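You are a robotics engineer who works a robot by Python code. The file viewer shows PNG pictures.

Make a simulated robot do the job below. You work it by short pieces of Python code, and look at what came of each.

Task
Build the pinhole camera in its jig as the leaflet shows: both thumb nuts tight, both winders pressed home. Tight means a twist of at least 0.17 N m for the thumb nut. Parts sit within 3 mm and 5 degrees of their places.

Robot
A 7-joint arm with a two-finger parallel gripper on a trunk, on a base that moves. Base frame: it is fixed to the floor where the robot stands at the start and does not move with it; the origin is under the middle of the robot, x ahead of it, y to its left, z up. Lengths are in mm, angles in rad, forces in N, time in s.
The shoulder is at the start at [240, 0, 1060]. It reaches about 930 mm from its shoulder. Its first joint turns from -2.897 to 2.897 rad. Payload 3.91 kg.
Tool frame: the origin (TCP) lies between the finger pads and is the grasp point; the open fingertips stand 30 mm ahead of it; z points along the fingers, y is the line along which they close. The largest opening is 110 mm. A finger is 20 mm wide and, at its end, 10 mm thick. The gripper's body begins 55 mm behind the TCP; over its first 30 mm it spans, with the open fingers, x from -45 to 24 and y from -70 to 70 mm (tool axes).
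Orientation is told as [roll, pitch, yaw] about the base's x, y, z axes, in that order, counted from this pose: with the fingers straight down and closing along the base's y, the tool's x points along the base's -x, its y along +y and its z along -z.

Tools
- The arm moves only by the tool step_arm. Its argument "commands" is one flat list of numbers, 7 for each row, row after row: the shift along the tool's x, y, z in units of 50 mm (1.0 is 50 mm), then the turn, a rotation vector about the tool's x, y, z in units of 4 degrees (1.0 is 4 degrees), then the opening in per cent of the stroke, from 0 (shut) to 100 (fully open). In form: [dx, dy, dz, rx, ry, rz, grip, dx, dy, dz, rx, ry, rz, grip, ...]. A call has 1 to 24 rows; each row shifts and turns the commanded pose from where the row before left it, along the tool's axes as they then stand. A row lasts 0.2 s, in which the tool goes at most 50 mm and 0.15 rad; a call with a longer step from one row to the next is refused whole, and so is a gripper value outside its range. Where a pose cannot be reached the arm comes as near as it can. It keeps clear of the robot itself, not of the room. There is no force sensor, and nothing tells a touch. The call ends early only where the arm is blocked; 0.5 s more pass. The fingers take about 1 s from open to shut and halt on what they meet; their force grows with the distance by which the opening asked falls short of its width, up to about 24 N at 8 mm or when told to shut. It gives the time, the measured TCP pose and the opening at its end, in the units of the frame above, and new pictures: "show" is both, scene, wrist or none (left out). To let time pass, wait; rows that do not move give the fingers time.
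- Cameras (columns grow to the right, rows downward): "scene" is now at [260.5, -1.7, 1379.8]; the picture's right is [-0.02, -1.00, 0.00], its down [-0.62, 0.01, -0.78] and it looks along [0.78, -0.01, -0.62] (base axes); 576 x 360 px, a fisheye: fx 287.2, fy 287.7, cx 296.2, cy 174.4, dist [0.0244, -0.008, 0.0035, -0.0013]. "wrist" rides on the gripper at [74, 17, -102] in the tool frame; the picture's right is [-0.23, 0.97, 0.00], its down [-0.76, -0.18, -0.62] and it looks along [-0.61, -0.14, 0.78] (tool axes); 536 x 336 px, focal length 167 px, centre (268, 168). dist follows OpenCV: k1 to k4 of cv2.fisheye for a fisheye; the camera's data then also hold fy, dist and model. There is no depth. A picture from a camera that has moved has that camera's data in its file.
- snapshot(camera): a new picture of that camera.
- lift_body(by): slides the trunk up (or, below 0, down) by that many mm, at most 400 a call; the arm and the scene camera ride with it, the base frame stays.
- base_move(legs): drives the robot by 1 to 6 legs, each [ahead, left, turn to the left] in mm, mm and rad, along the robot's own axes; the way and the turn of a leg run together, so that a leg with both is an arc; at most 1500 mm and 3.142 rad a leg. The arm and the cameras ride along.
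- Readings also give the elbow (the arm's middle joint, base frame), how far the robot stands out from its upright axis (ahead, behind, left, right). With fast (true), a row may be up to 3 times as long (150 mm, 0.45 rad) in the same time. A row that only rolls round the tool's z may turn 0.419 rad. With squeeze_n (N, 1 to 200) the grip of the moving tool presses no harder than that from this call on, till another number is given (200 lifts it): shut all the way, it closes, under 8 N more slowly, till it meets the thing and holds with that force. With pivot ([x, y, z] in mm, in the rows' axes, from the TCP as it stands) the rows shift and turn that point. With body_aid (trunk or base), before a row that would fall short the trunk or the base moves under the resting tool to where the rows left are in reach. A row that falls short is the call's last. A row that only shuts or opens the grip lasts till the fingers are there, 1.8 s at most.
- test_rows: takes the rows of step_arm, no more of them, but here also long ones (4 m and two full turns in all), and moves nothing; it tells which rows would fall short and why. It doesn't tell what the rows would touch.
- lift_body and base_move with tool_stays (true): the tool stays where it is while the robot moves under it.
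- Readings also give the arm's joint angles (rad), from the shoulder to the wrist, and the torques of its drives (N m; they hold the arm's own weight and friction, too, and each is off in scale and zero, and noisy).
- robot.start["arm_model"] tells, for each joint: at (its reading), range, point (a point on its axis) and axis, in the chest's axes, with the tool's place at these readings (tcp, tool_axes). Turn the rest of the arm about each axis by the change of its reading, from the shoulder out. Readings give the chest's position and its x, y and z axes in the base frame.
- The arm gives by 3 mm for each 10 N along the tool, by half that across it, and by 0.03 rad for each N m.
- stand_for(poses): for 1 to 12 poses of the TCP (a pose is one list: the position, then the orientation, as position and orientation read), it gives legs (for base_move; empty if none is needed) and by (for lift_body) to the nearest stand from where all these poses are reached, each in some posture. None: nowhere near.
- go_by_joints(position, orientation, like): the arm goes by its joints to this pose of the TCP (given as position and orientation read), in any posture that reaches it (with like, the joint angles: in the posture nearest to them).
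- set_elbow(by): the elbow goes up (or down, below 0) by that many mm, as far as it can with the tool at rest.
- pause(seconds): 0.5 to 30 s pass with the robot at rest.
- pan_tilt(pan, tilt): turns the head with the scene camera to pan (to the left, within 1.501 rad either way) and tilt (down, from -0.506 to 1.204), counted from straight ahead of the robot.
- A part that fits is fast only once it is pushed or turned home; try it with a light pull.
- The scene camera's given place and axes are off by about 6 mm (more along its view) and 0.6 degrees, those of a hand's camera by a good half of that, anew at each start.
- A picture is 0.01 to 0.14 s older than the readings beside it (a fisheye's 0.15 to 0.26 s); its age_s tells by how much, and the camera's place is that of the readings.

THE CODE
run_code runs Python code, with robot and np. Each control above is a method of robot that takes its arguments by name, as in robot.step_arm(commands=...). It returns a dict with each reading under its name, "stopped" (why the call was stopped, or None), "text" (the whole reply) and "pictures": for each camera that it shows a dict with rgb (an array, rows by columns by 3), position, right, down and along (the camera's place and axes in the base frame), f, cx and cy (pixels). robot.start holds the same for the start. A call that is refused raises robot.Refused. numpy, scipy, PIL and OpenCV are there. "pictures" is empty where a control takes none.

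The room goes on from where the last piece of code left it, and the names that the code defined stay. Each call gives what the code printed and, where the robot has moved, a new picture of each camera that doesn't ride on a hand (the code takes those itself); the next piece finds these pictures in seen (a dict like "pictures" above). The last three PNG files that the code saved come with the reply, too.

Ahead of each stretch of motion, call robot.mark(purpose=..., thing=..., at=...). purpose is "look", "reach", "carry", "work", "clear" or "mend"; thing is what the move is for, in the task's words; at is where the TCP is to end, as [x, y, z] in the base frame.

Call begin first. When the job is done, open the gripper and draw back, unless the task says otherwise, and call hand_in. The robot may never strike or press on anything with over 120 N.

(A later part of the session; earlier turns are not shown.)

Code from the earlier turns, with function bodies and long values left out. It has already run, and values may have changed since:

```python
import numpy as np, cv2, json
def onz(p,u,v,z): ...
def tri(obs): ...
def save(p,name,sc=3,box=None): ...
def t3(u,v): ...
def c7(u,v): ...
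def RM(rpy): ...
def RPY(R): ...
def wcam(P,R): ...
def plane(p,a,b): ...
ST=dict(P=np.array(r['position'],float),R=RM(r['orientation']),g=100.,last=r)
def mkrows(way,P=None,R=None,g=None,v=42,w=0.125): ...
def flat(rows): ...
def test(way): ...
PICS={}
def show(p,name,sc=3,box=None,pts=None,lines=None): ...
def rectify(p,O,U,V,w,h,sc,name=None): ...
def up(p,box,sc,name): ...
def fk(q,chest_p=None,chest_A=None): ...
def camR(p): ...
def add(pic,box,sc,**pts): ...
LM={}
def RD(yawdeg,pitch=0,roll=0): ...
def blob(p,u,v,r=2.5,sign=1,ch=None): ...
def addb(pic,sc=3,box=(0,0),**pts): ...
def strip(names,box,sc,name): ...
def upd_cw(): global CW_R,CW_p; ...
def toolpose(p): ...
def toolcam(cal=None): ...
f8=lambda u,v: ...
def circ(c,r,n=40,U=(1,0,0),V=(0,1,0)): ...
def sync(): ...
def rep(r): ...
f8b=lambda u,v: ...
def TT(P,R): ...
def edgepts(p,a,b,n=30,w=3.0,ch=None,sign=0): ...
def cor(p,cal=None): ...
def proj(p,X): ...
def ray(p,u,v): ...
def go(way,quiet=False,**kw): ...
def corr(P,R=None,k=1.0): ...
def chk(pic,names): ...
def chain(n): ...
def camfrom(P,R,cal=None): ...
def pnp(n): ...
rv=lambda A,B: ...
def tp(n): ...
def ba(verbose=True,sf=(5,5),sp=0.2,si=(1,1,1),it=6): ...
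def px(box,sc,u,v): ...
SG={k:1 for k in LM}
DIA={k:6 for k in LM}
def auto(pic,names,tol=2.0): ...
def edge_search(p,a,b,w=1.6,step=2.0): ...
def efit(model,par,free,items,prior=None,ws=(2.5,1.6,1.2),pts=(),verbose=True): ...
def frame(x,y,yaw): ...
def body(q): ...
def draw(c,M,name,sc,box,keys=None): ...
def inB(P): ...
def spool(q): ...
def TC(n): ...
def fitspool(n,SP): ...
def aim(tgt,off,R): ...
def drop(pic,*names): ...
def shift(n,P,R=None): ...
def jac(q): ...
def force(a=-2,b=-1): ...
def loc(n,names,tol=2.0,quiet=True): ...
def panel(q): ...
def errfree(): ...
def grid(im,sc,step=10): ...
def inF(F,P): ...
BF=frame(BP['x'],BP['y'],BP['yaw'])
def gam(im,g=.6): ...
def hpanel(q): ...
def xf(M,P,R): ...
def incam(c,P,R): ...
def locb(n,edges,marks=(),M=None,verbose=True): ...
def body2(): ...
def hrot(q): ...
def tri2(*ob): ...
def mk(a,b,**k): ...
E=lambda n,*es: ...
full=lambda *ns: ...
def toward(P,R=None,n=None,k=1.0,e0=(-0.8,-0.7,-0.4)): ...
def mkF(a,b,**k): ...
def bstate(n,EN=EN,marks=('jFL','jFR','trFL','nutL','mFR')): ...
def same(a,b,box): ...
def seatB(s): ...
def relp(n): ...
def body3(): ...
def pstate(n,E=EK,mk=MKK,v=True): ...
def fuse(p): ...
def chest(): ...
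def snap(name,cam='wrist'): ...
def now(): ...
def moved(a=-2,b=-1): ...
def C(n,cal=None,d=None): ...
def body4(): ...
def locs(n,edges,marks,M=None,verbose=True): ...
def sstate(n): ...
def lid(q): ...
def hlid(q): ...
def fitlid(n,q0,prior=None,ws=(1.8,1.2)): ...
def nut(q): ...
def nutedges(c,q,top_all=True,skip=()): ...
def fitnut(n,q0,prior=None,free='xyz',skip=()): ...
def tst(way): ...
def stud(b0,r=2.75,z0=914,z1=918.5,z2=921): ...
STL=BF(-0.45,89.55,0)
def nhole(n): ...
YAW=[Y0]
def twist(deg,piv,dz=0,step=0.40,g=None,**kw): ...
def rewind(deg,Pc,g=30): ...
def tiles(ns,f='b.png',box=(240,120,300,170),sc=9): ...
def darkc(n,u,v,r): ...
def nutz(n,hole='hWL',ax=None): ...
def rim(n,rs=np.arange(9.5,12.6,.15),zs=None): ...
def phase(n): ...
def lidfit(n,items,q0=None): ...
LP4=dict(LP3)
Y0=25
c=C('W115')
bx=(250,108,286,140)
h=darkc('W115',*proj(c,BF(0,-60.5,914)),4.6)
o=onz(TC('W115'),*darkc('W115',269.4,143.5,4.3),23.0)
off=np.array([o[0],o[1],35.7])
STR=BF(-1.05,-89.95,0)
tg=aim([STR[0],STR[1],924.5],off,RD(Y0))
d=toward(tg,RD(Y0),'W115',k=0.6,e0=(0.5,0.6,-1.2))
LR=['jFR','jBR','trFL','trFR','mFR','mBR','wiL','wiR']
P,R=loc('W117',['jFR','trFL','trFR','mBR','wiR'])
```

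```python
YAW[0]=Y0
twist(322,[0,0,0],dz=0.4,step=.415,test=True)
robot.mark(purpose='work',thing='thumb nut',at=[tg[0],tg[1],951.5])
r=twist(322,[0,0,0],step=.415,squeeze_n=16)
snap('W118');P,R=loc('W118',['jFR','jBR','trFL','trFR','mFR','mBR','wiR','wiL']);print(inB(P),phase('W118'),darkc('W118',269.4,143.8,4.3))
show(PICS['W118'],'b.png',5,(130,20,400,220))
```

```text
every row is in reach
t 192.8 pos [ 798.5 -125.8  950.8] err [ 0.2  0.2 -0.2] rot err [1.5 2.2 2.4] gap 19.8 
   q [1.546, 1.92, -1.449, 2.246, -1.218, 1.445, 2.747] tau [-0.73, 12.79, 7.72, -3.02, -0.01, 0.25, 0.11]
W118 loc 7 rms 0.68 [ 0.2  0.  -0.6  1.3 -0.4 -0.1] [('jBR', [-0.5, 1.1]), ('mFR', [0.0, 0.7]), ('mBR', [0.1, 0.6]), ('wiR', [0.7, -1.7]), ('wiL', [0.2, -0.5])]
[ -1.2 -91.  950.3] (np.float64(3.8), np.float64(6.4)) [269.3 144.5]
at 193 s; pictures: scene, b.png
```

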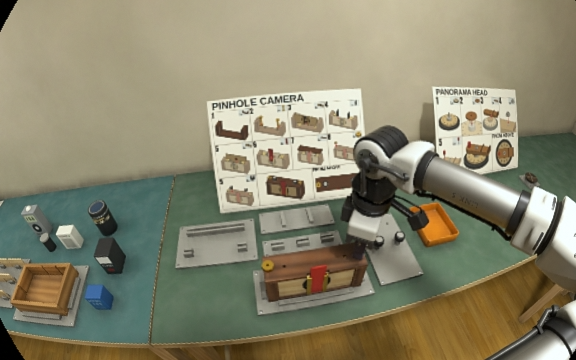

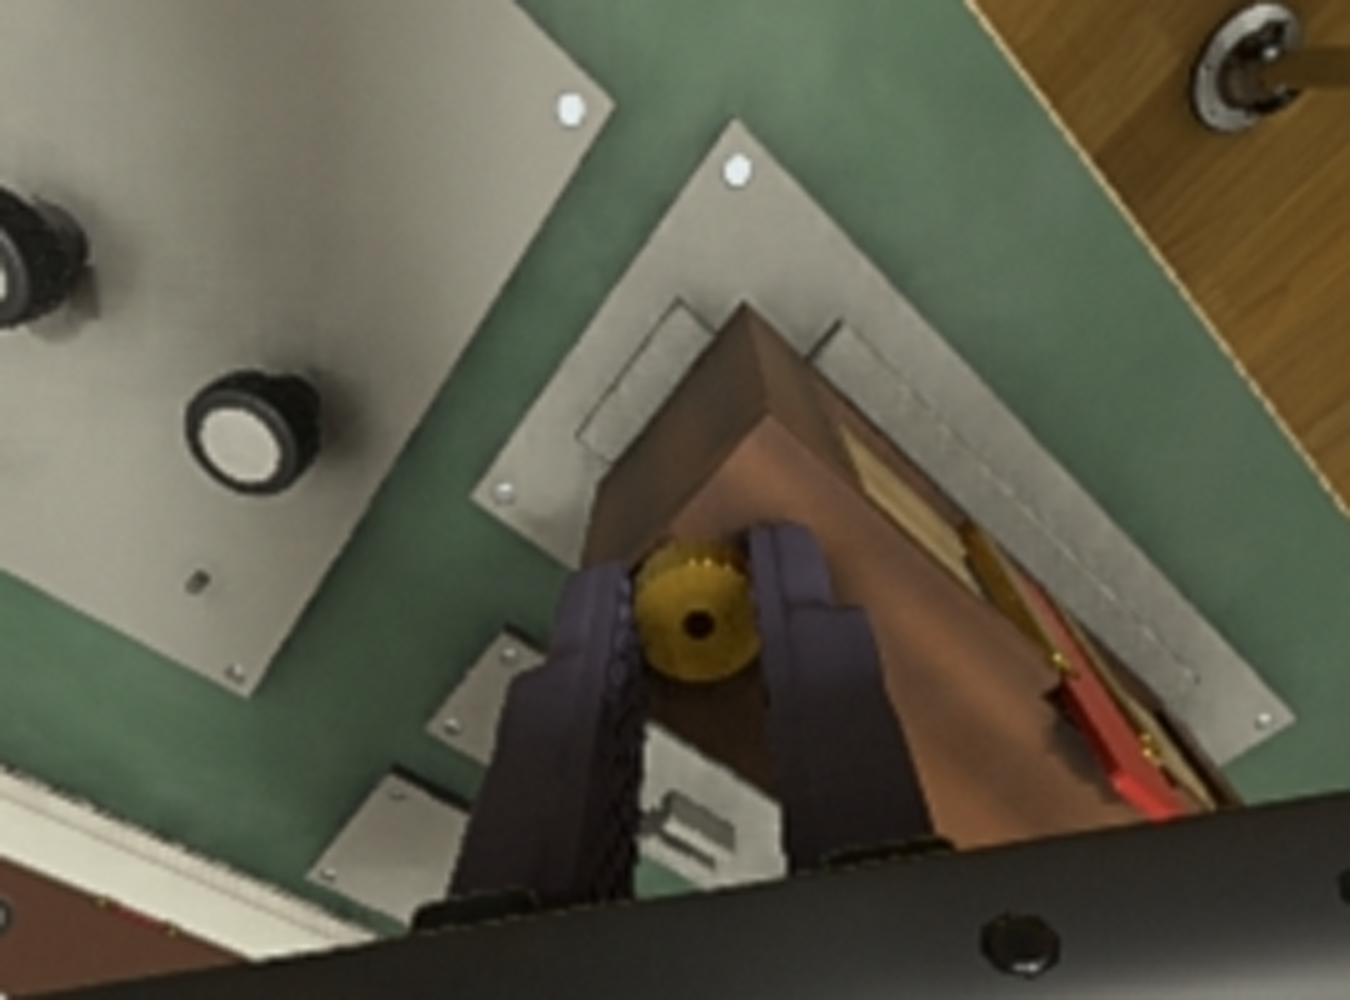

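```python
Pc=ST['P'].copy();print(inB(Pc))
robot.mark(purpose='work',thing='thumb nut',at=[STR[0],STR[1],949])
for i,z in enumerate((950.6,949.9,949.2)):
    rewind(315,[Pc[0],Pc[1],z],g=29)
    n='W12%d'%i;snap(n);loc(n,['jFR','trFL','trFR','mBR']);nutz(n,'hWR',STR);m=darkc(n,269.4,144.6,4.3);print(phase(n))
    if np.hypot(m[0]-269.3,m[1]-144.6)>2.5: print('off centre');break
    go([dict(g=0,n=1)],quiet=True)
    r=twist(315,[0,0,0],dz=0.0,step=.415)
    if r['joint torques'][6]>0.17 or r['stopped']: break
snap('W123');print(phase('W123'));tiles([n for n in('W120','W121','W122','W123') if n in PICS],sc=6)
```

```text
[ -1.6 -91.2 951. ]
t 196.8 pos [ 798.3 -125.8  950.9] err [-0.1  0.3  0.3] rot err [-0.3  1.7  4.7] gap 31.7 
   q [1.484, 1.602, -1.302, 2.25, -1.372, 1.758, -2.663] tau [-0.41, 12.96, 7.42, -1.28, -0.16, -0.07, 0.02]
W120 loc 4 rms 0.15 [0.  0.4 0.1 0.1 0.  0.7] []
W120 hole [302.8 133.6] nut [269.2 144.6] z 929.36 miss 0.77 shift [-0.22, 0.05] TCPz 950.9
(np.float64(4.7), np.float64(7.7))
t 201.7 pos [ 798.5 -125.3  950. ] err [ 0.1  0.7 -0.6] rot err [2.1 0.9 0.3] gap 20.1 
   q [1.546, 1.915, -1.449, 2.25, -1.223, 1.447, 2.752] tau [-0.41, 12.4, 7.92, -3.27, -0.15, 0.04, 0.0]
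t 205.6 pos [ 799.1 -124.2  949.9] err [ 0.7  1.9 -0. ] rot err [ 0.2 -1.   4.4] gap 31.6 
   q [1.494, 1.662, -1.328, 2.25, -1.346, 1.698, -2.67] tau [-0.3, 13.07, 7.59, -1.52, -0.15, 0.06, 0.09]
W121 loc 4 rms 0.37 [ 0.4  0.1  0.2  0.1 -0.5 -0.2] [('mBR', [-0.8, 0.4])]
W121 hole [302.6 132.5] nut [268.6 143.3] z 928.78 miss 0.69 shift [-0.34, 0.7] TCPz 949.9
(np.float64(3.0), np.float64(7.4))
t 210.4 pos [ 799.7 -125.2  949.7] err [ 1.3  0.9 -0.2] rot err [0.5 0.  0.1] gap 19.6 
   q [1.541, 1.902, -1.447, 2.248, -1.234, 1.456, 2.758] tau [0.46, 12.3, 7.34, -3.61, -0.35, 0.29, 0.0]
t 214.3 pos [ 798.8 -124.7  948.9] err [ 0.4  1.4 -0.3] rot err [1.5 1.5 4.9] gap 31.6 
   q [1.482, 1.602, -1.311, 2.251, -1.377, 1.751, -2.662] tau [-0.04, 13.62, 7.69, -1.2, -0.01, 0.09, 0.07]
W122 loc 4 rms 0.27 [ 0.4  0.1  0.1  0.1 -0.3 -0.7] [('mBR', [-0.6, 0.2])]
W122 hole [302.4 133.8] nut [268. 144.] z 927.70 miss 1.03 shift [-0.04, 0.11] TCPz 948.9
(np.float64(4.8), np.float64(7.9))
t 219.0 pos [ 799.3 -125.2  948.7] err [ 0.9  0.8 -0.5] rot err [ 1.   0.2 -0.2] gap 19.6 
   q [1.548, 1.953, -1.466, 2.25, -1.204, 1.41, 2.742] tau [-0.59, 11.89, 7.83, -3.28, -0.15, 0.08, -0.02]
(np.float64(5.0), np.float64(7.9))
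at 219 s; pictures: scene, b.png
```

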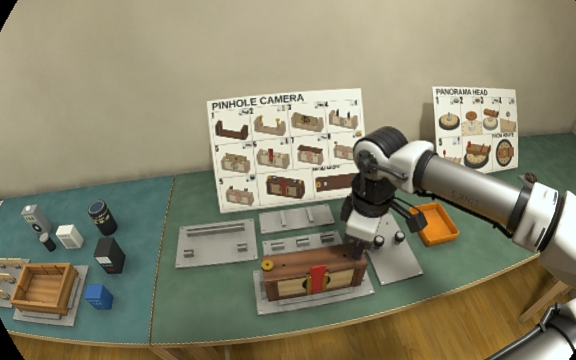

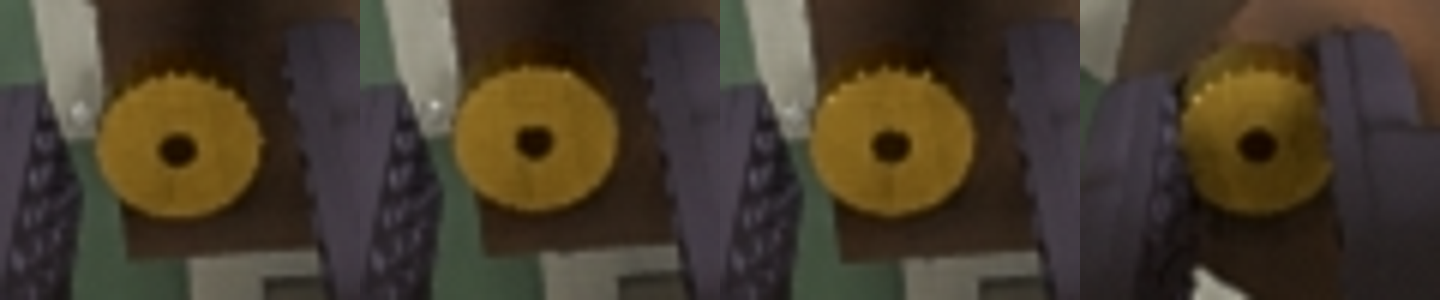

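```python
robot.mark(purpose='work',thing='thumb nut',at=[STR[0],STR[1],948])
rewind(315,[Pc[0],Pc[1]-0.4,948.2],g=29)
n='W124';snap(n);loc(n,['jFR','trFL','trFR','mBR']);nutz(n,'hWR',STR)
go([dict(g=0,n=1)],quiet=True,squeeze_n=200)
r=twist(230,[0,0,0],step=.40)
if r['joint torques'][6]<0.30: r=twist(60,[0,0,0],step=.27)
snap('W125');print(YAW,phase('W125'))
```

```text
t 223.6 pos [ 799.2 -125.8  947.6] err [ 0.8  0.7 -0.6] rot err [ 1.7  2.6 -4.1] gap 31.8 
   q [1.492, 1.637, -1.323, 2.246, -1.358, 1.719, -2.665] tau [-0.51, 12.79, 7.43, -1.44, -0.17, -0.08, 0.07]
W124 loc 4 rms 0.18 [ 0.2  0.1  0.5 -0.1 -0.2  0.3] []
W124 hole [304.  134.3] nut [269.9 144.4] z 927.08 miss 0.60 shift [0.15, 0.25] TCPz 947.6
t 227.1 pos [ 798.7 -125.5  947.6] err [ 0.3  1.  -0.6] rot err [-2.  -2.4  0.6] gap 19.7 
   q [1.546, 1.915, -1.452, 2.255, -1.232, 1.443, 1.274] tau [-0.04, 12.35, 7.09, -2.72, 0.29, 0.46, 0.18]
t 228.3 pos [ 799.  -125.4  947.9] err [ 0.6  1.  -0.3] rot err [-2.5 -1.9  6.5] gap 19.7 
   q [1.543, 1.899, -1.44, 2.251, -1.236, 1.463, 2.318] tau [-0.16, 11.97, 7.75, -3.25, -0.03, 0.02, 0.31]
[-272] (np.float64(3.2), np.float64(6.5))
at 228 s; pictures: scene
```

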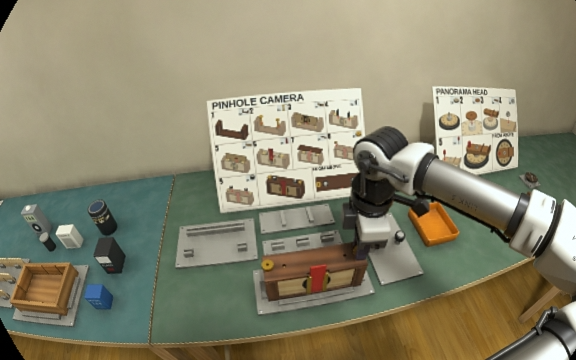

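```python
robot.mark(purpose='work',thing='thumb nut',at=[STR[0],STR[1],948])
r=twist(28,[0,0,0],step=.25)
snap('W126');print(YAW,phase('W126'))
P,R=loc('W126',['jFR','trFL','trFR','mBR','mFR']);print(inB(P))
show(PICS['W126'],'b.png',5,(100,20,370,220))
show(PICS['W113'],'c.png',9,(300,0,400,140))
```

```text
t 229.7 pos [ 798.4 -125.1  948.9] err [-0.   1.4  0.7] rot err [-3.  -1.7  2.3] gap 19.7 
   q [1.55, 1.96, -1.47, 2.253, -1.206, 1.403, 2.793] tau [-0.41, 12.89, 8.17, -4.02, -0.19, 0.07, 0.2]
[-300] (np.float64(4.0), np.float64(4.8))
W126 loc 4 rms 0.29 [ 0.5  0.7  0.7  0.3 -0.4  1.7] []
[ -0.8 -89.7 949.6]
at 230 s; pictures: scene, b.png, c.png
```

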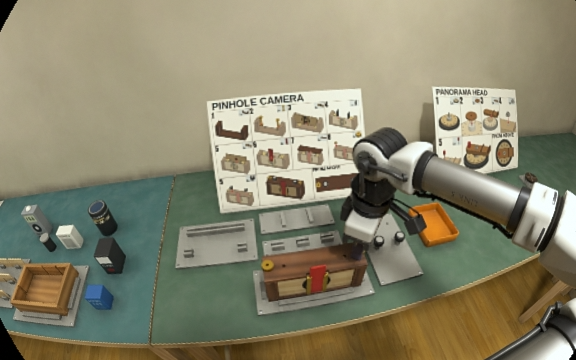

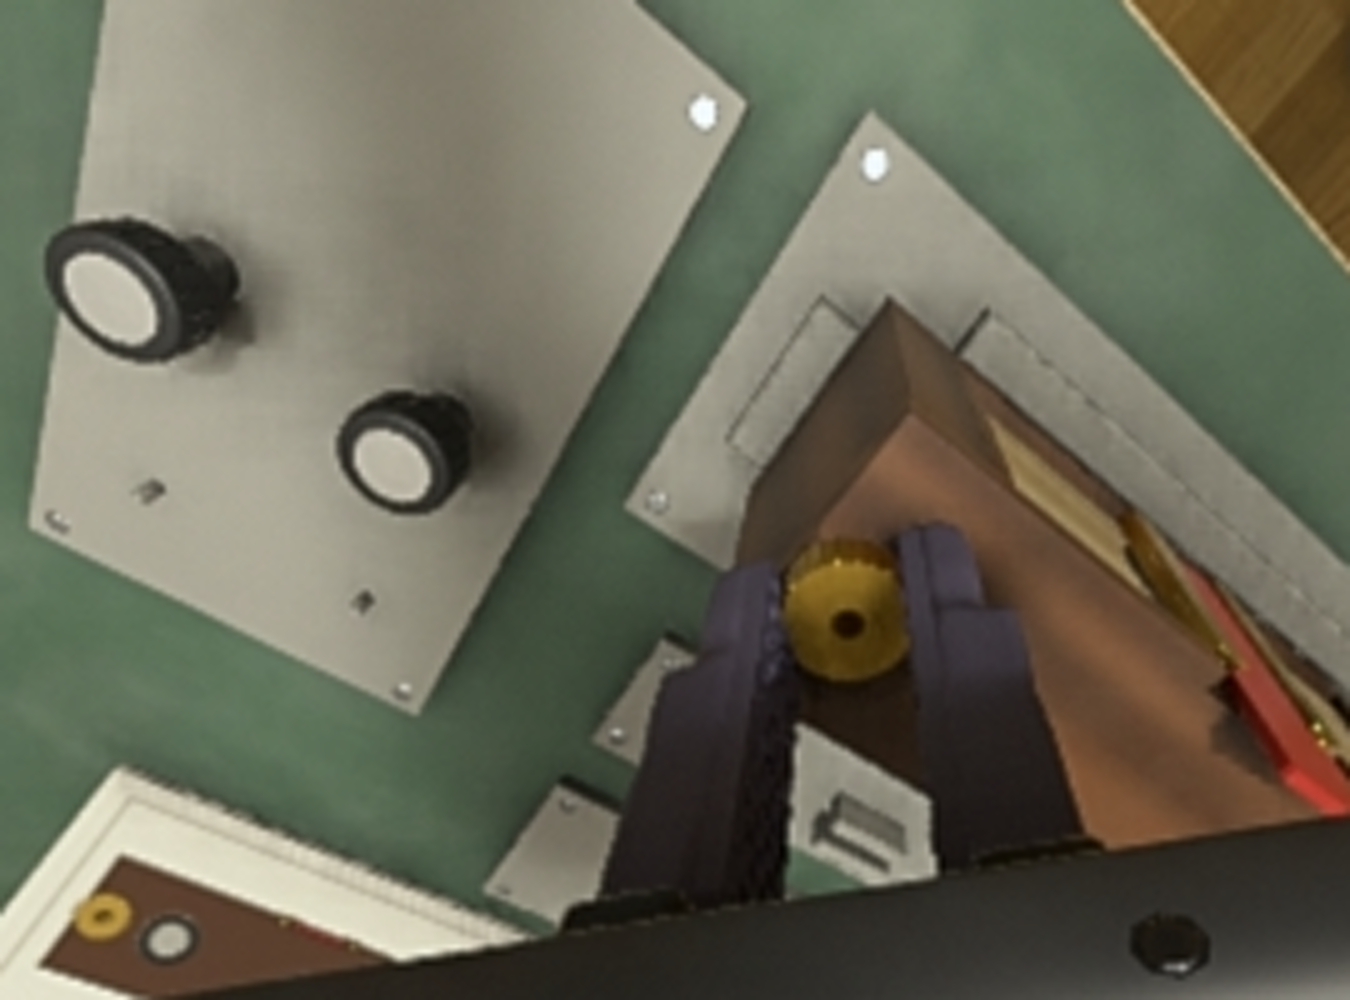

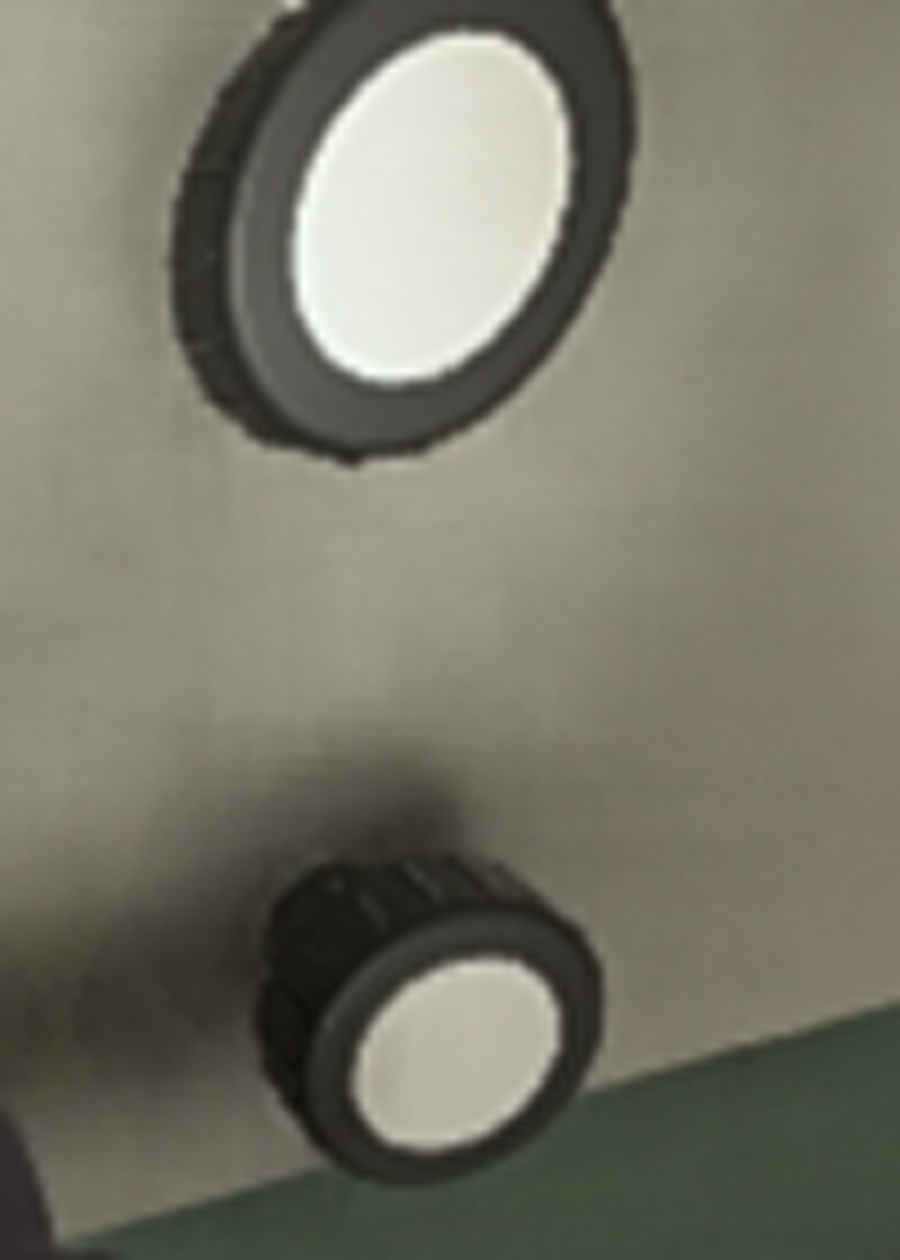

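```python
print([darkc(n,269.4,144.4,4.3) for n in('W123','W125','W126')])
robot.mark(purpose='work',thing='thumb nut',at=[STR[0],STR[1],948])
r=twist(3,[0,0,0],step=.018)
snap('W127');print(YAW,phase('W127'))
```

```text
[array([269.1, 143.9]), array([269.2, 144.4]), array([269.1, 144.5])]
t 230.8 pos [ 798.8 -125.2  949.4] err [0.4 1.2 1.2] rot err [ 2.5 -3.2  6.5] gap 19.7 
   q [1.553, 1.963, -1.471, 2.251, -1.201, 1.395, 2.834] tau [0.37, 12.93, 7.38, -4.4, -0.52, 0.39, 0.33]
[-303] (np.float64(8.2), np.float64(4.5))
at 231 s; pictures: scene
```

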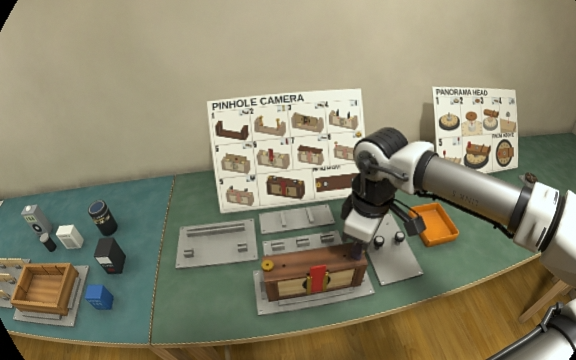

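```python
def wind(q):
    M={};top=np.array([q['x'],q['y'],q['z']]);ax=np.array([q.get('tx',0)/1000,q.get('ty',0)/1000,q.get('s',-1.)]);ax=ax/np.linalg.norm(ax)
    U=np.cross([0,1,0],ax);U/=np.linalg.norm(U);V=np.cross(ax,U)
    for n,h,r in(('c',0,q['rc']),('t',q['h0'],q['r']),('b',q['h'],q['r'])):
        P=circ(top+ax*h,r,24,U,V)
        for i in range(24): M[n+str(i)]=(P[i],P[i+1])
    M['top']=top;M['tip']=top+ax*q['L'];return M
def wedges(c,q,kinds='ctb',skip=()):
    M=wind(q);out=[];cp=np.array(c['position'])
    for i in range(24):
        if i in skip: continue
        A,B=M['c%d'%i];m=(A+B)/2;n=m-M['top'];n/=np.linalg.norm(n);v=cp-m;v/=np.linalg.norm(v);f=n@v
        if 'c' in kinds: out.append((c,'c%d'%i,0,1))
        if 't' in kinds and f<-0.12: out.append((c,'t%d'%i,0,1))
        if 'b' in kinds and 0.08<f<0.75*np.sqrt(1-v[2]**2): out.append((c,'b%d'%i,0,1))
    return out
for n in('W113','W115','W116','W126','W82','W114'):
    PICS[n]['d']=np.zeros(6);loc(n,['jFR','trFL','trFR','mBR'] if n not in('W82',) else ['jFR','trFL','trFR'])
WQ={}
for k,ns in(('wiL',['W113','W115','W116','W126','W82']),('wiR',['W113','W115','W116','W126','W114'])):
    q=dict(x=LM[k][0],y=LM[k][1],z=861.3,rc=8.2,r=12,h0=1.5,h=15,L=33.5)
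    q=efit(wind,q,['x','y','z','rc'],sum([wedges(C(n),q,'c') for n in ns],[]),ws=(2,1.4),verbose=False)
    q=efit(wind,q,['r','h0','h'],sum([wedges(C(n),q,'tb') for n in ns],[]),ws=(2,1.5,1.2),verbose=False);WQ[k]=q;print(k,{a:round(float(b),2) for a,b in q.items()})
def both(): return {**{'L'+k:v for k,v in wind(WQ['wiL']).items()},**{'R'+k:v for k,v in wind(WQ['wiR']).items()}}
draw(C('W126'),both(),'b.png',11,(100,55,205,130))
draw(C('W116'),both(),'c.png',14,(152,125,232,165))
```

```text
W113 loc 1 rms 0.02 [-0.1  0.3  0.   0.1  0.  -0. ] []
W115 loc 4 rms 0.22 [ 0.7  0.3  0.1  0.2 -0.4  0.3] []
W116 loc 4 rms 0.18 [-0.3 -0.6  0.4 -0.3 -0.1  0. ] []
W126 loc 3 rms 0.29 [ 0.5  0.6  0.3  0.2 -0.4  1.1] []
W82 loc 3 rms 0.28 [ 0.1 -0.2  0.1 -0.  -0.  -0.2] [('trFL', [0.2, 0.6])]
W114 loc 1 rms 0.04 [ 0.4  0.1 -0.2 -0.  -0.1 -0.1] []
wiL {'x': 872.87, 'y': -195.1, 'z': 861.12, 'rc': 8.12, 'r': 12.86, 'h0': 5.34, 'h': 11.08, 'L': 33.5}
wiR {'x': 882.42, 'y': -250.2, 'z': 861.36, 'rc': 8.14, 'r': 12.8, 'h0': 5.57, 'h': 11.96, 'L': 33.5}
at 231 s; pictures: b.png, c.png
```

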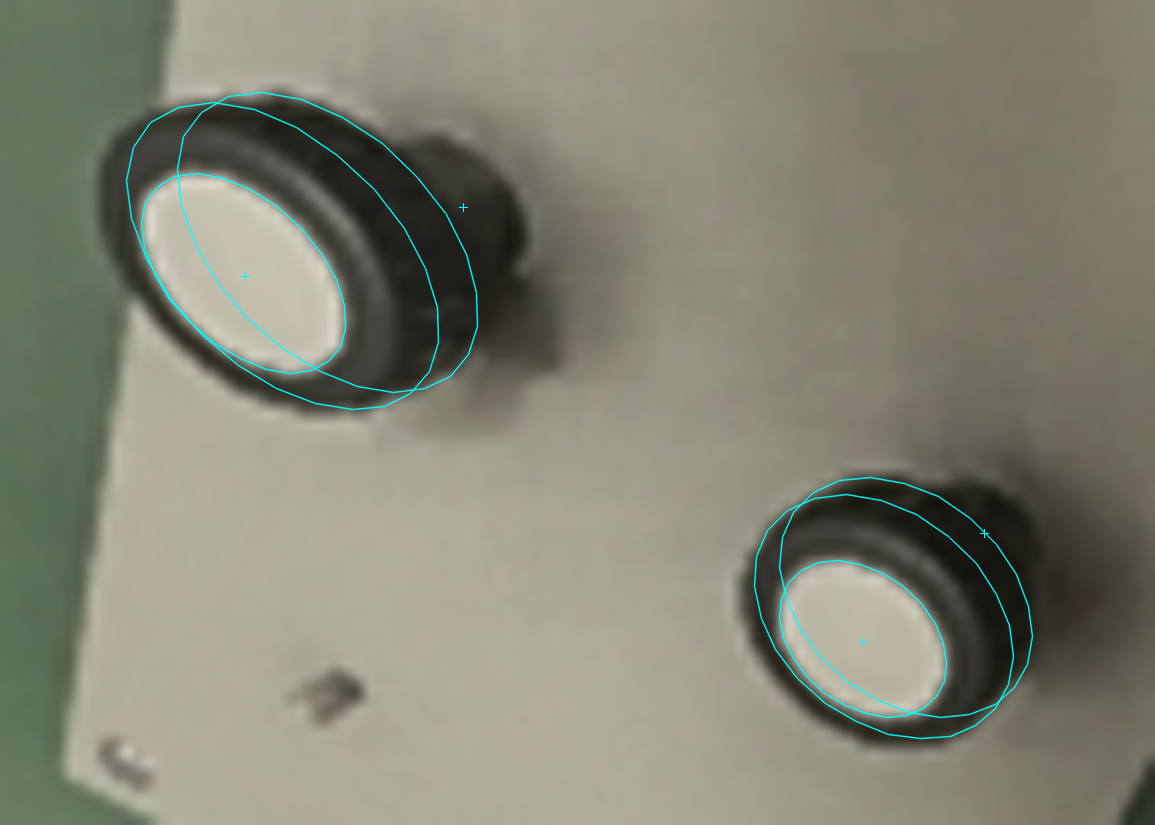

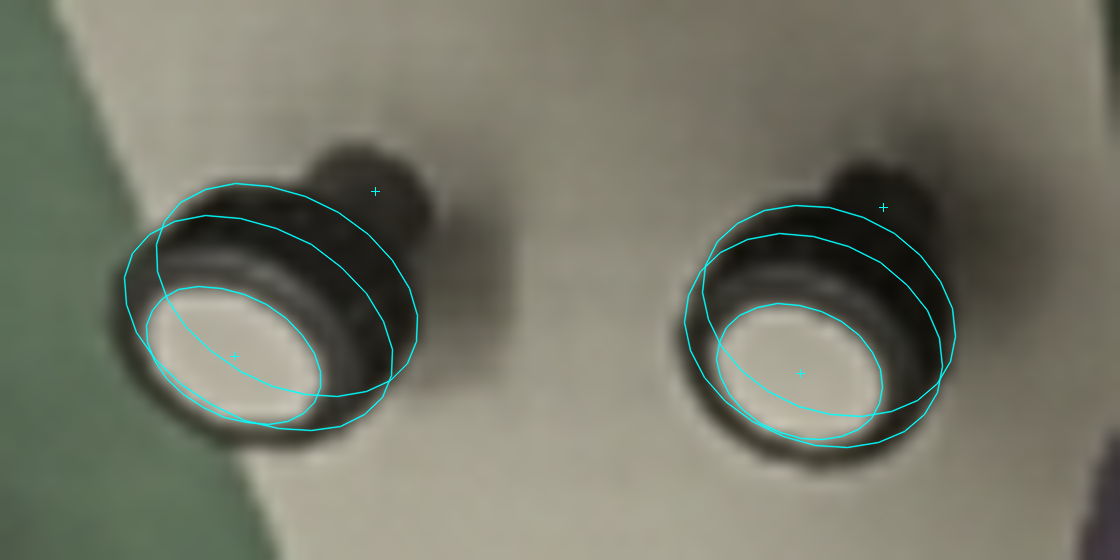

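```python
for k in WQ: WQ[k].update(h0=1.5,r=12.6,h=12)
P0=ST['P'].copy();YW=9.85-270;RW=RD(YW)
wl=np.array([WQ['wiL']['x'],WQ['wiL']['y'],0])
hov=wl+[-0.6,-0.3,903.5]
way1=[dict(P=P0+[0,0,-1],g=34,n=1),dict(g=34,n=1),dict(P=P0+[0,0,22],R=RD(-295),g=34,n=1)]
way2=[dict(P=BF(20,-130,975),R=RD(-279),g=35,n=2),dict(P=BF(52,-166,940),R=RD(-265),g=35,n=2),dict(P=hov,R=RW,g=35,n=2)]
test(way1+way2)
robot.mark(purpose='clear',thing='thumb nut',at=(P0+[0,0,22]).tolist())
go(way1)
robot.mark(purpose='reach',thing='winder',at=[wl[0],wl[1],882])
go(way2)
snap('W128');snap('S128','scene')
P,R=loc('W128',['jFR','jBR','trFL','trBL','mFR','mBR']);print(P,rv(R,RW))
c=C('W128')
for k in WQ: q=efit(wind,WQ[k],['x','y'],wedges(c,WQ[k],'c'),ws=(2,1.3))
draw(c,both(),'b.png',2.5,(0,0,536,336))
show(PICS['S128'],'a.png',6,(250,200,430,320))
```

```text
9 rows every row is in reach
t 232.4 pos [ 799.7 -125.   969.9] err [ 1.3  1.4 -0.3] rot err [-0.5  4.5 -1.9] gap 37.9 
   q [1.548, 1.944, -1.403, 2.227, -1.173, 1.475, 2.705] tau [-0.69, 11.44, 6.95, -2.78, -0.19, -0.03, 0.08]
t 234.1 pos [ 874.3 -193.   900.1] err [ 2.1  2.4 -3.4] rot err [ 5.2  2.5 -1.2] gap 37.9 
   q [1.429, 1.754, -1.576, 1.953, -1.396, 1.497, 1.922] tau [-0.16, 15.6, 8.86, -1.32, -0.2, -0.09, 0.08]
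W128 loc 5 rms 0.40 [ 0.4  0.1  0.6  0.4  0.  -0. ] [('jBR', [-0.1, 0.6]), ('mFR', [-0.6, 0.8])]
[ 874.8 -192.9  900.7] [ 5.5  2.5 -1.2]
{'x': (873.22, 0.06), 'y': (-194.64, 0.06)}
[] []
{'x': (882.83, 0.04), 'y': (-250.02, 0.03)}
[] []
at 234 s; pictures: scene, b.png, a.png
```

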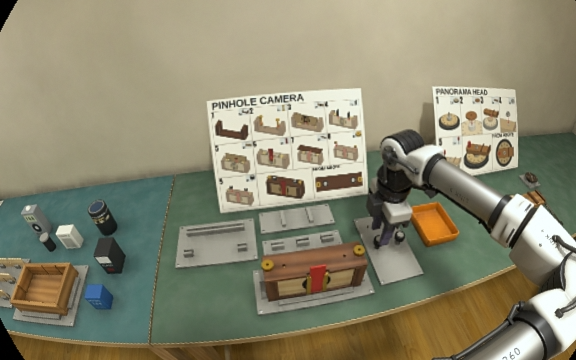

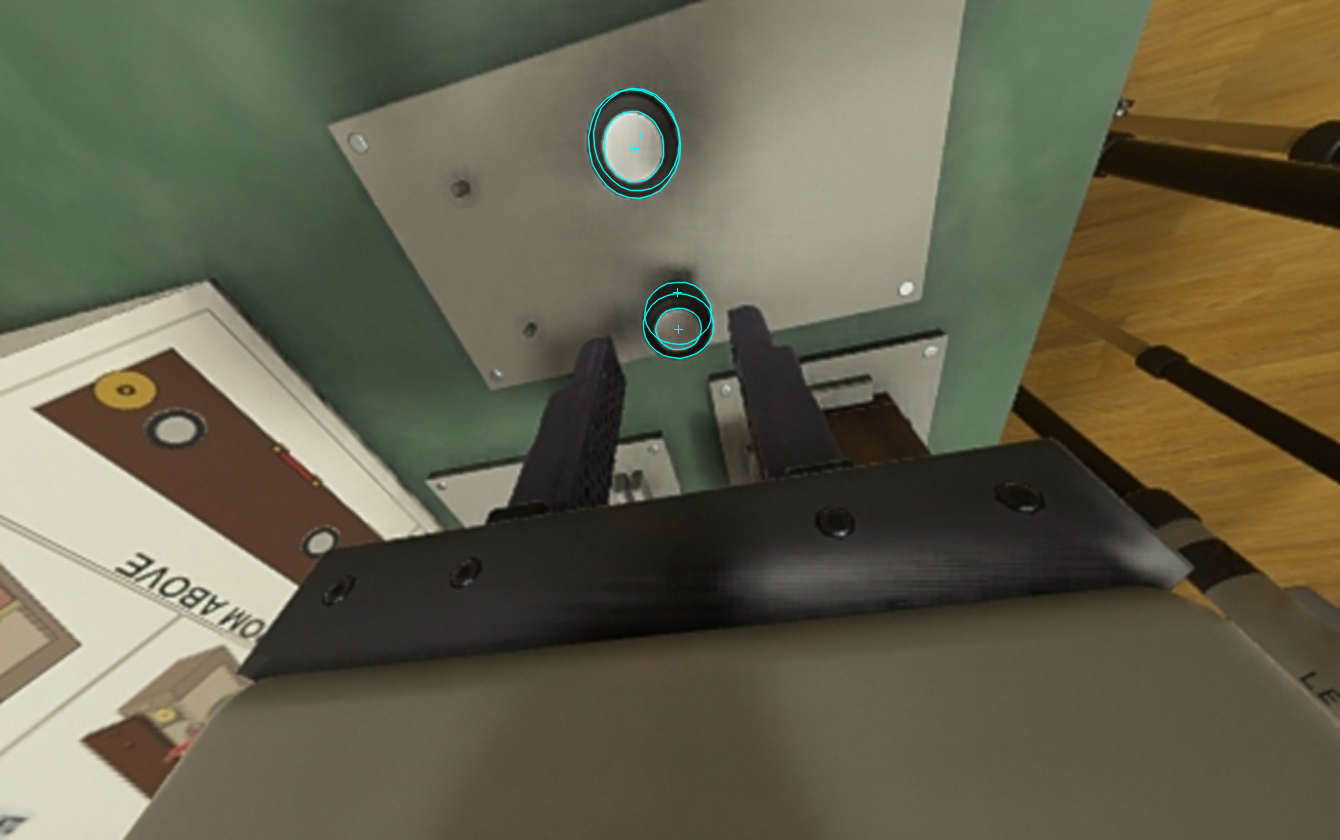

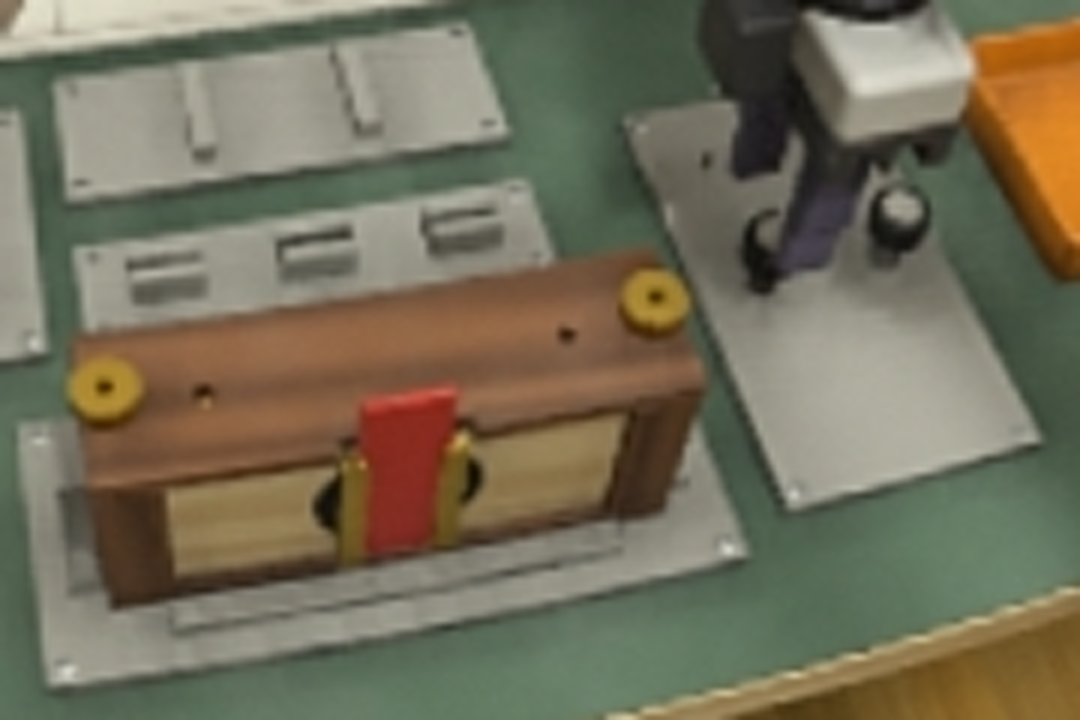

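```python
tg=np.array([873.15,-194.75,882.0])
d=toward(tg,RW,'W128',k=0.6,e0=(1.0,0.8,-1.0))
print(d['P']-tg)
robot.mark(purpose='reach',thing='winder',at=tg.tolist())
go([dict(P=d['P']+[0,0,7],R=d['R'],g=32,v=14),dict(P=d['P'],g=32,v=7)])
snap('W129');LT=['jFR','jBR','trFL','trBL','mBR'];P,R=loc('W129',LT);print(P,P-tg,rv(R,RW))
o=R.T@(np.array([873.15,-194.75,861.2])-P);print(o)
def fitw(n,q0,prior=None,kinds='c',skip=()):
    tc=TC(n);return efit(wind,q0,list('xyz'),wedges(tc,q0,kinds,skip),prior=prior or dict(x=2,y=2,z=.3),ws=(2,1.3,1.1))
HW=fitw('W129',dict(WQ['wiL'],x=o[0],y=o[1],z=o[2],s=1.))
draw(TC('W129'),wind(HW),'b.png',9,(215,100,325,190))
```

```text
[-1.9 -1.8  2.1]
t 235.0 pos [ 872.2 -194.9  883.2] err [ 1.   1.7 -0.9] rot err [ 0.3  2.9 -0.9] gap 34.8 
   q [1.433, 1.738, -1.609, 1.965, -1.431, 1.475, 1.927] tau [-0.58, 15.54, 8.48, -1.09, -0.14, 0.06, 0.05]
W129 loc 3 rms 0.23 [ 0.5  0.2  0.5  0.2 -0.2  0.2] [('jBR', [-0.2, 0.5])]
[ 872.7 -194.7  883.7] [-0.4  0.   1.7] [-2.1  1.8 -0.8]
[ 0.1 -0.4 22.5]
{'x': (0.31, 0.27), 'y': (-0.65, 0.08), 'z': (21.73, 0.46)}
[] []
at 235 s; pictures: scene, b.png
```

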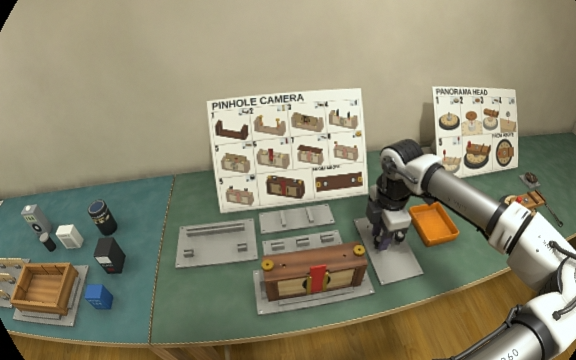

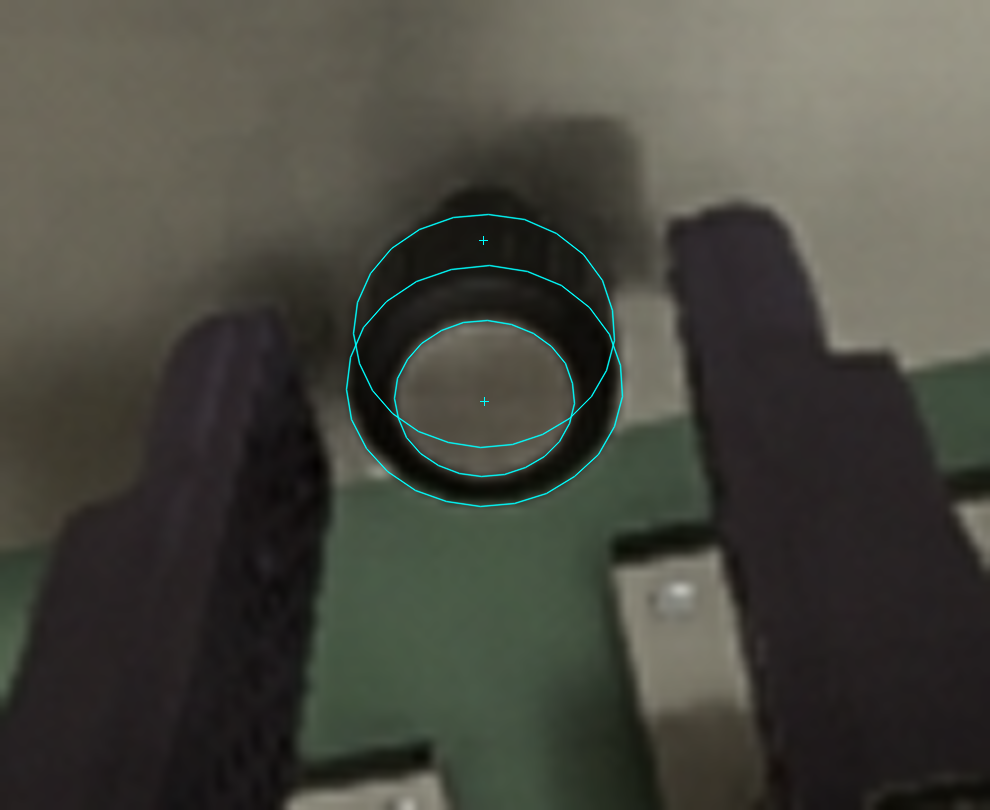

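```python
robot.mark(purpose='reach',thing='winder',at=tg.tolist())
r=go([dict(P=ST['P']+ST['R']@np.array([0,-0.3,1.7]),g=27,n=1),dict(g=0,n=1)]);moved()
snap('W130');P,R=loc('W130',LT);print(P,P-tg,rv(R,RW))
o=R.T@(np.array([873.15,-194.75,861.2])-P);print(o)
HW=fitw('W130',dict(WQ['wiL'],x=o[0],y=0,z=o[2],s=1.,r=12.2),prior=dict(x=2,y=2,z=.2))
draw(TC('W130'),wind(HW),'b.png',9,(215,100,325,190))
```

```text
t 235.9 pos [ 872.6 -196.3  882.1] err [ 1.   0.2 -0.3] rot err [ 0.8  3.  -2.6] gap 22.8 
   q [1.435, 1.737, -1.611, 1.963, -1.433, 1.473, 1.925] tau [-0.54, 15.16, 8.46, -1.3, -0.12, -0.01, 0.02]
   asked [ 0.3 -0.  -1.7] went [ 0.1 -1.5 -1.1] force [ 0.5 -0.5 -0.4] [0.15, 0.06, 0.03]
W130 loc 3 rms 0.08 [-0.1  0.4  0.1  0.1  0.3 -0.4] []
[ 872.4 -195.9  882.2] [-0.7 -1.2  0.2] [-1.6  2.2 -3.1]
[-1.1 -1.  21. ]
{'x': (-0.7, 0.2), 'y': (0.04, 0.06), 'z': (20.71, 0.33)}
[] []
at 236 s; pictures: scene, b.png
```

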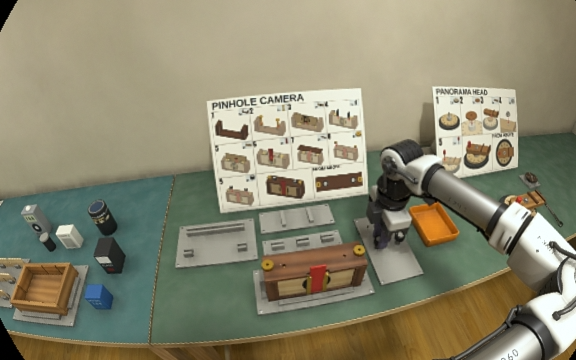

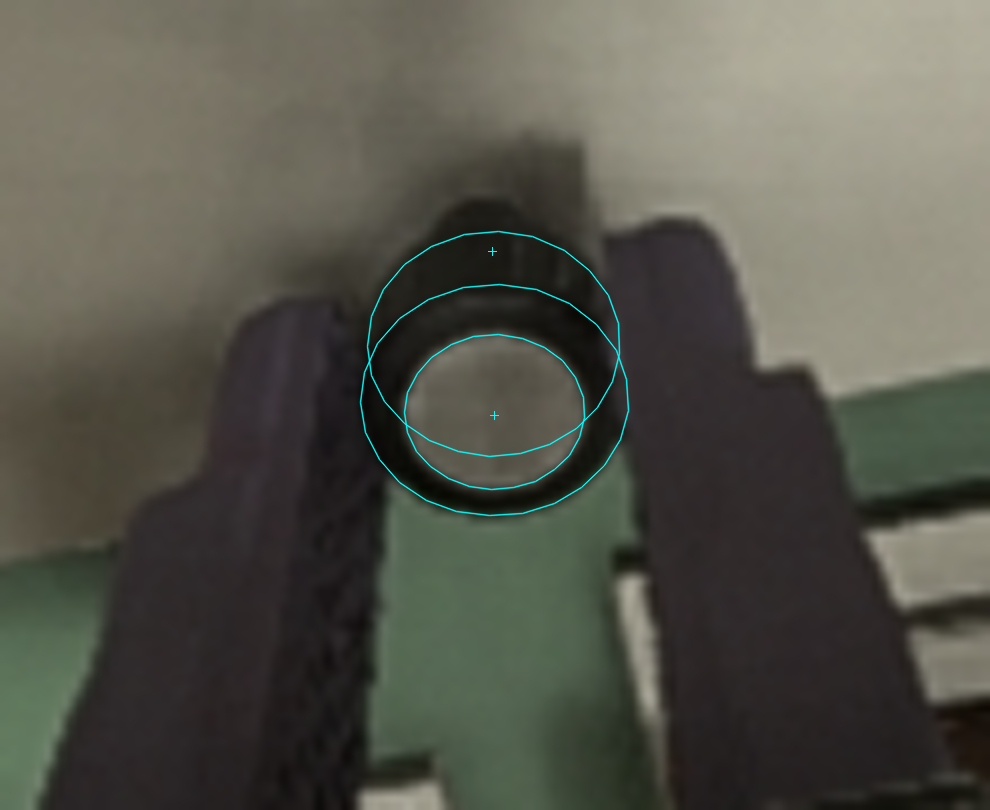

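```python
P0=ST['P'].copy()
hL=LM['hWL'].copy()
hov=np.array([hL[0],hL[1],983])+[-0.3,-1.3,1.2]
way=[dict(P=P0+[0,0,12],v=12),dict(P=P0+[0,0,34],v=22),dict(P=BF(52,-160,965),v=50),dict(P=BF(28,-105,1000),v=40),dict(P=BF(4,35,998),v=47.5),dict(P=hov,v=16)]
test(way)
LM.pop('wiL')
robot.mark(purpose='carry',thing='winder',at=[hL[0],hL[1],948])
go(way)
snap('W131');snap('S131','scene')
P,R=loc('W131',['jFL','jBL','mFL','mBL','pFR','pBR','mBR','mFR']);print(inB(P),rv(R,RW))
HW2=fitw('W131',HW,prior=dict(x=2,y=2,z=.2))
c=C('W131');h=darkc('W131',*proj(c,hL),4.6);print('hole',inB(onz(c,*h,914.0)))
draw(c,{**xf(wind(HW2),P,R),'h':hL},'b.png',9,(215,85,325,175))
show(PICS['S131'],'a.png',14,(255,230,315,290))
```

```text
11 rows every row is in reach
t 238.5 pos [774.5  21.4 983. ] err [-0.1  0.3 -1.2] rot err [-0.1  3.3 -2.5] gap 22.8 
   q [1.222, 1.939, -1.293, 2.356, -1.117, 1.501, 2.576] tau [-0.41, 10.39, 6.74, -3.62, -0.05, 0.0, -0.03]
W131 loc 4 rms 0.46 [ 0.4 -0.5  1.6 -0.  -0.7 -0.6] [('jBL', [0.2, -1.0])]
[  0.4  57.6 984.6] [-2.6  1.6 -3.3]
{'x': (-0.63, 0.15), 'y': (0.06, 0.05), 'z': (20.58, 0.23)}
[] []
hole [  1.1  59.6 914. ]
at 239 s; pictures: scene, b.png, a.png
```

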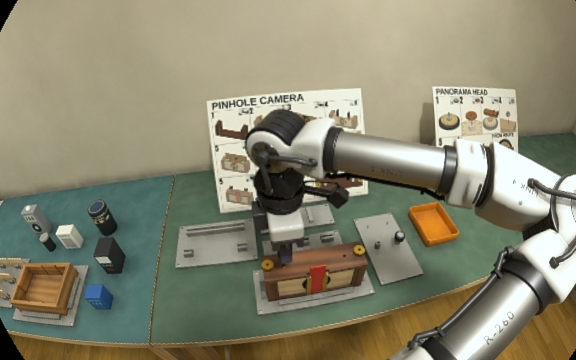

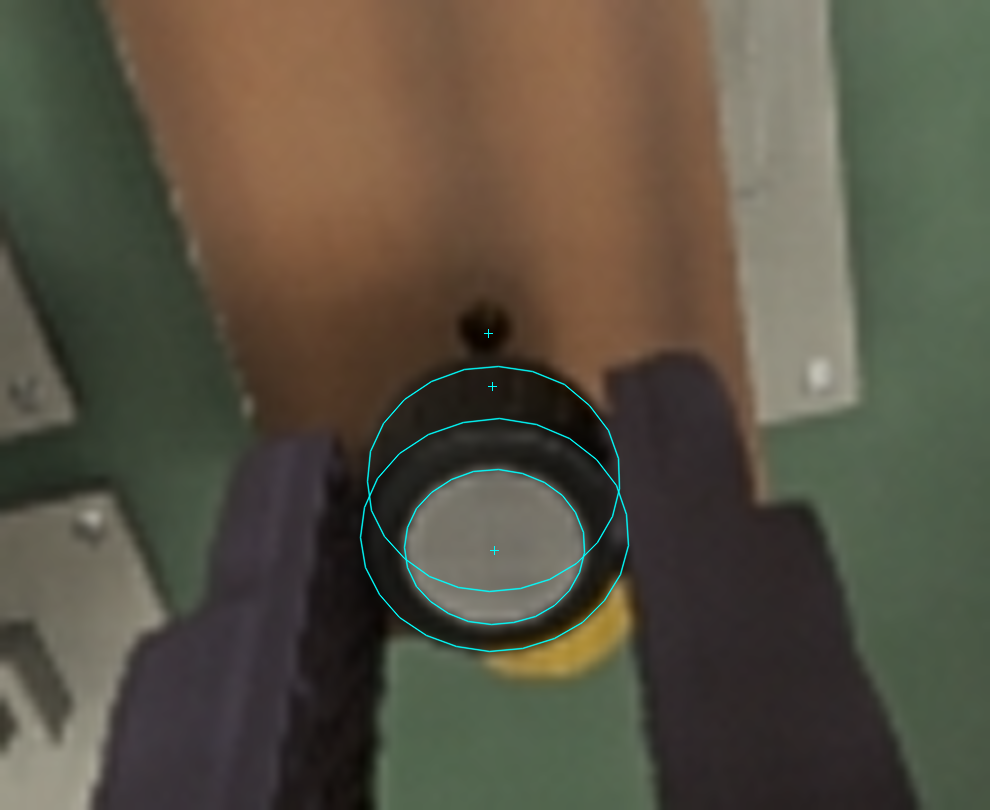

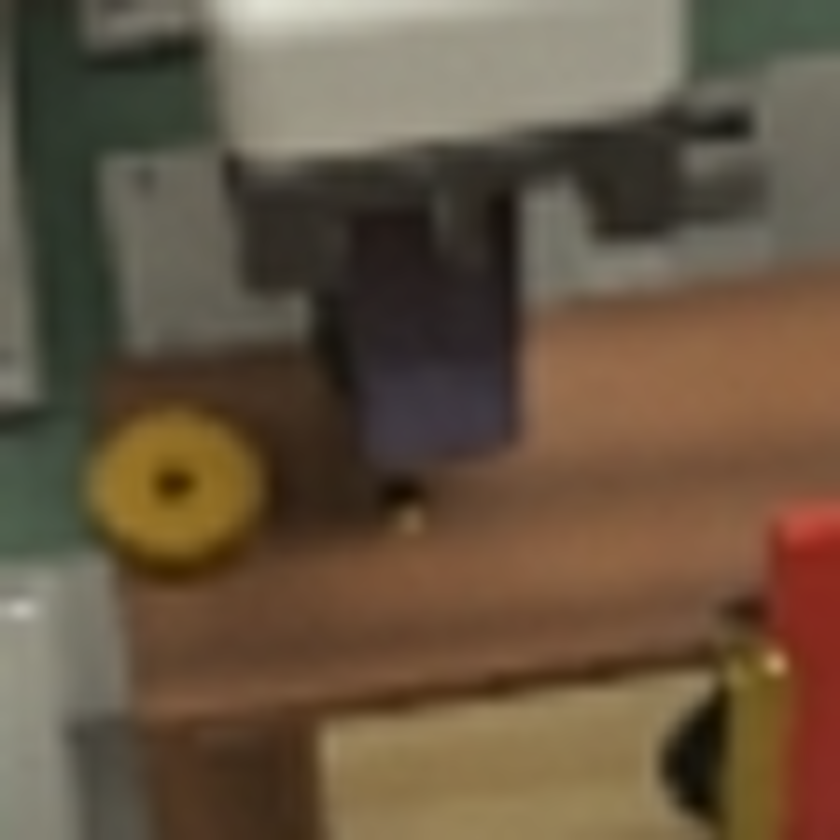

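```python
PICS['W131']['d']=np.zeros(6);P,R=loc('W131',['jFL','mFL','pFR','mBL']);print(inB(P),rv(R,RW));c=C('W131')
bx=(256,110,284,134);show(PICS['W131'],'c.png',30,bx)
print('hole',inB(onz(c,268.4,120.8,914.0)))
offW=np.array([HW2['x'],HW2['y'],54.3]);print('tip',inB(P+R@offW))
q=efit(lid,LP4,['x','y','yaw'],[(c,'back',.12,.5),(c,'front',.01,.3)],prior=dict(yaw=.3,x=3,y=3),ws=(1.6,1.1));print(inB(lid(q)['WL']))
draw(c,{**lid(q),**nut(dict(x=STL[0],y=STL[1],z=927.3,r=11,h=8))},'b.png',7,(200,40,330,175))
```

```text
W131 loc 2 rms 0.46 [ 0.3 -0.   0.8  0.1 -0.1 -0.6] [('mBL', [-0.7, -0.2])]
[  0.4  58.1 983.8] [-2.5  2.2 -3.3]
hole [  0.8  58.4 914. ]
tip [  0.2  58.6 929.5]
{'x': (785.94, 0.58), 'y': (-36.38, 2.97), 'yaw': (10.3, 0.26)}
[] []
[  1.   59.1 914. ]
at 239 s; pictures: c.png, b.png
```

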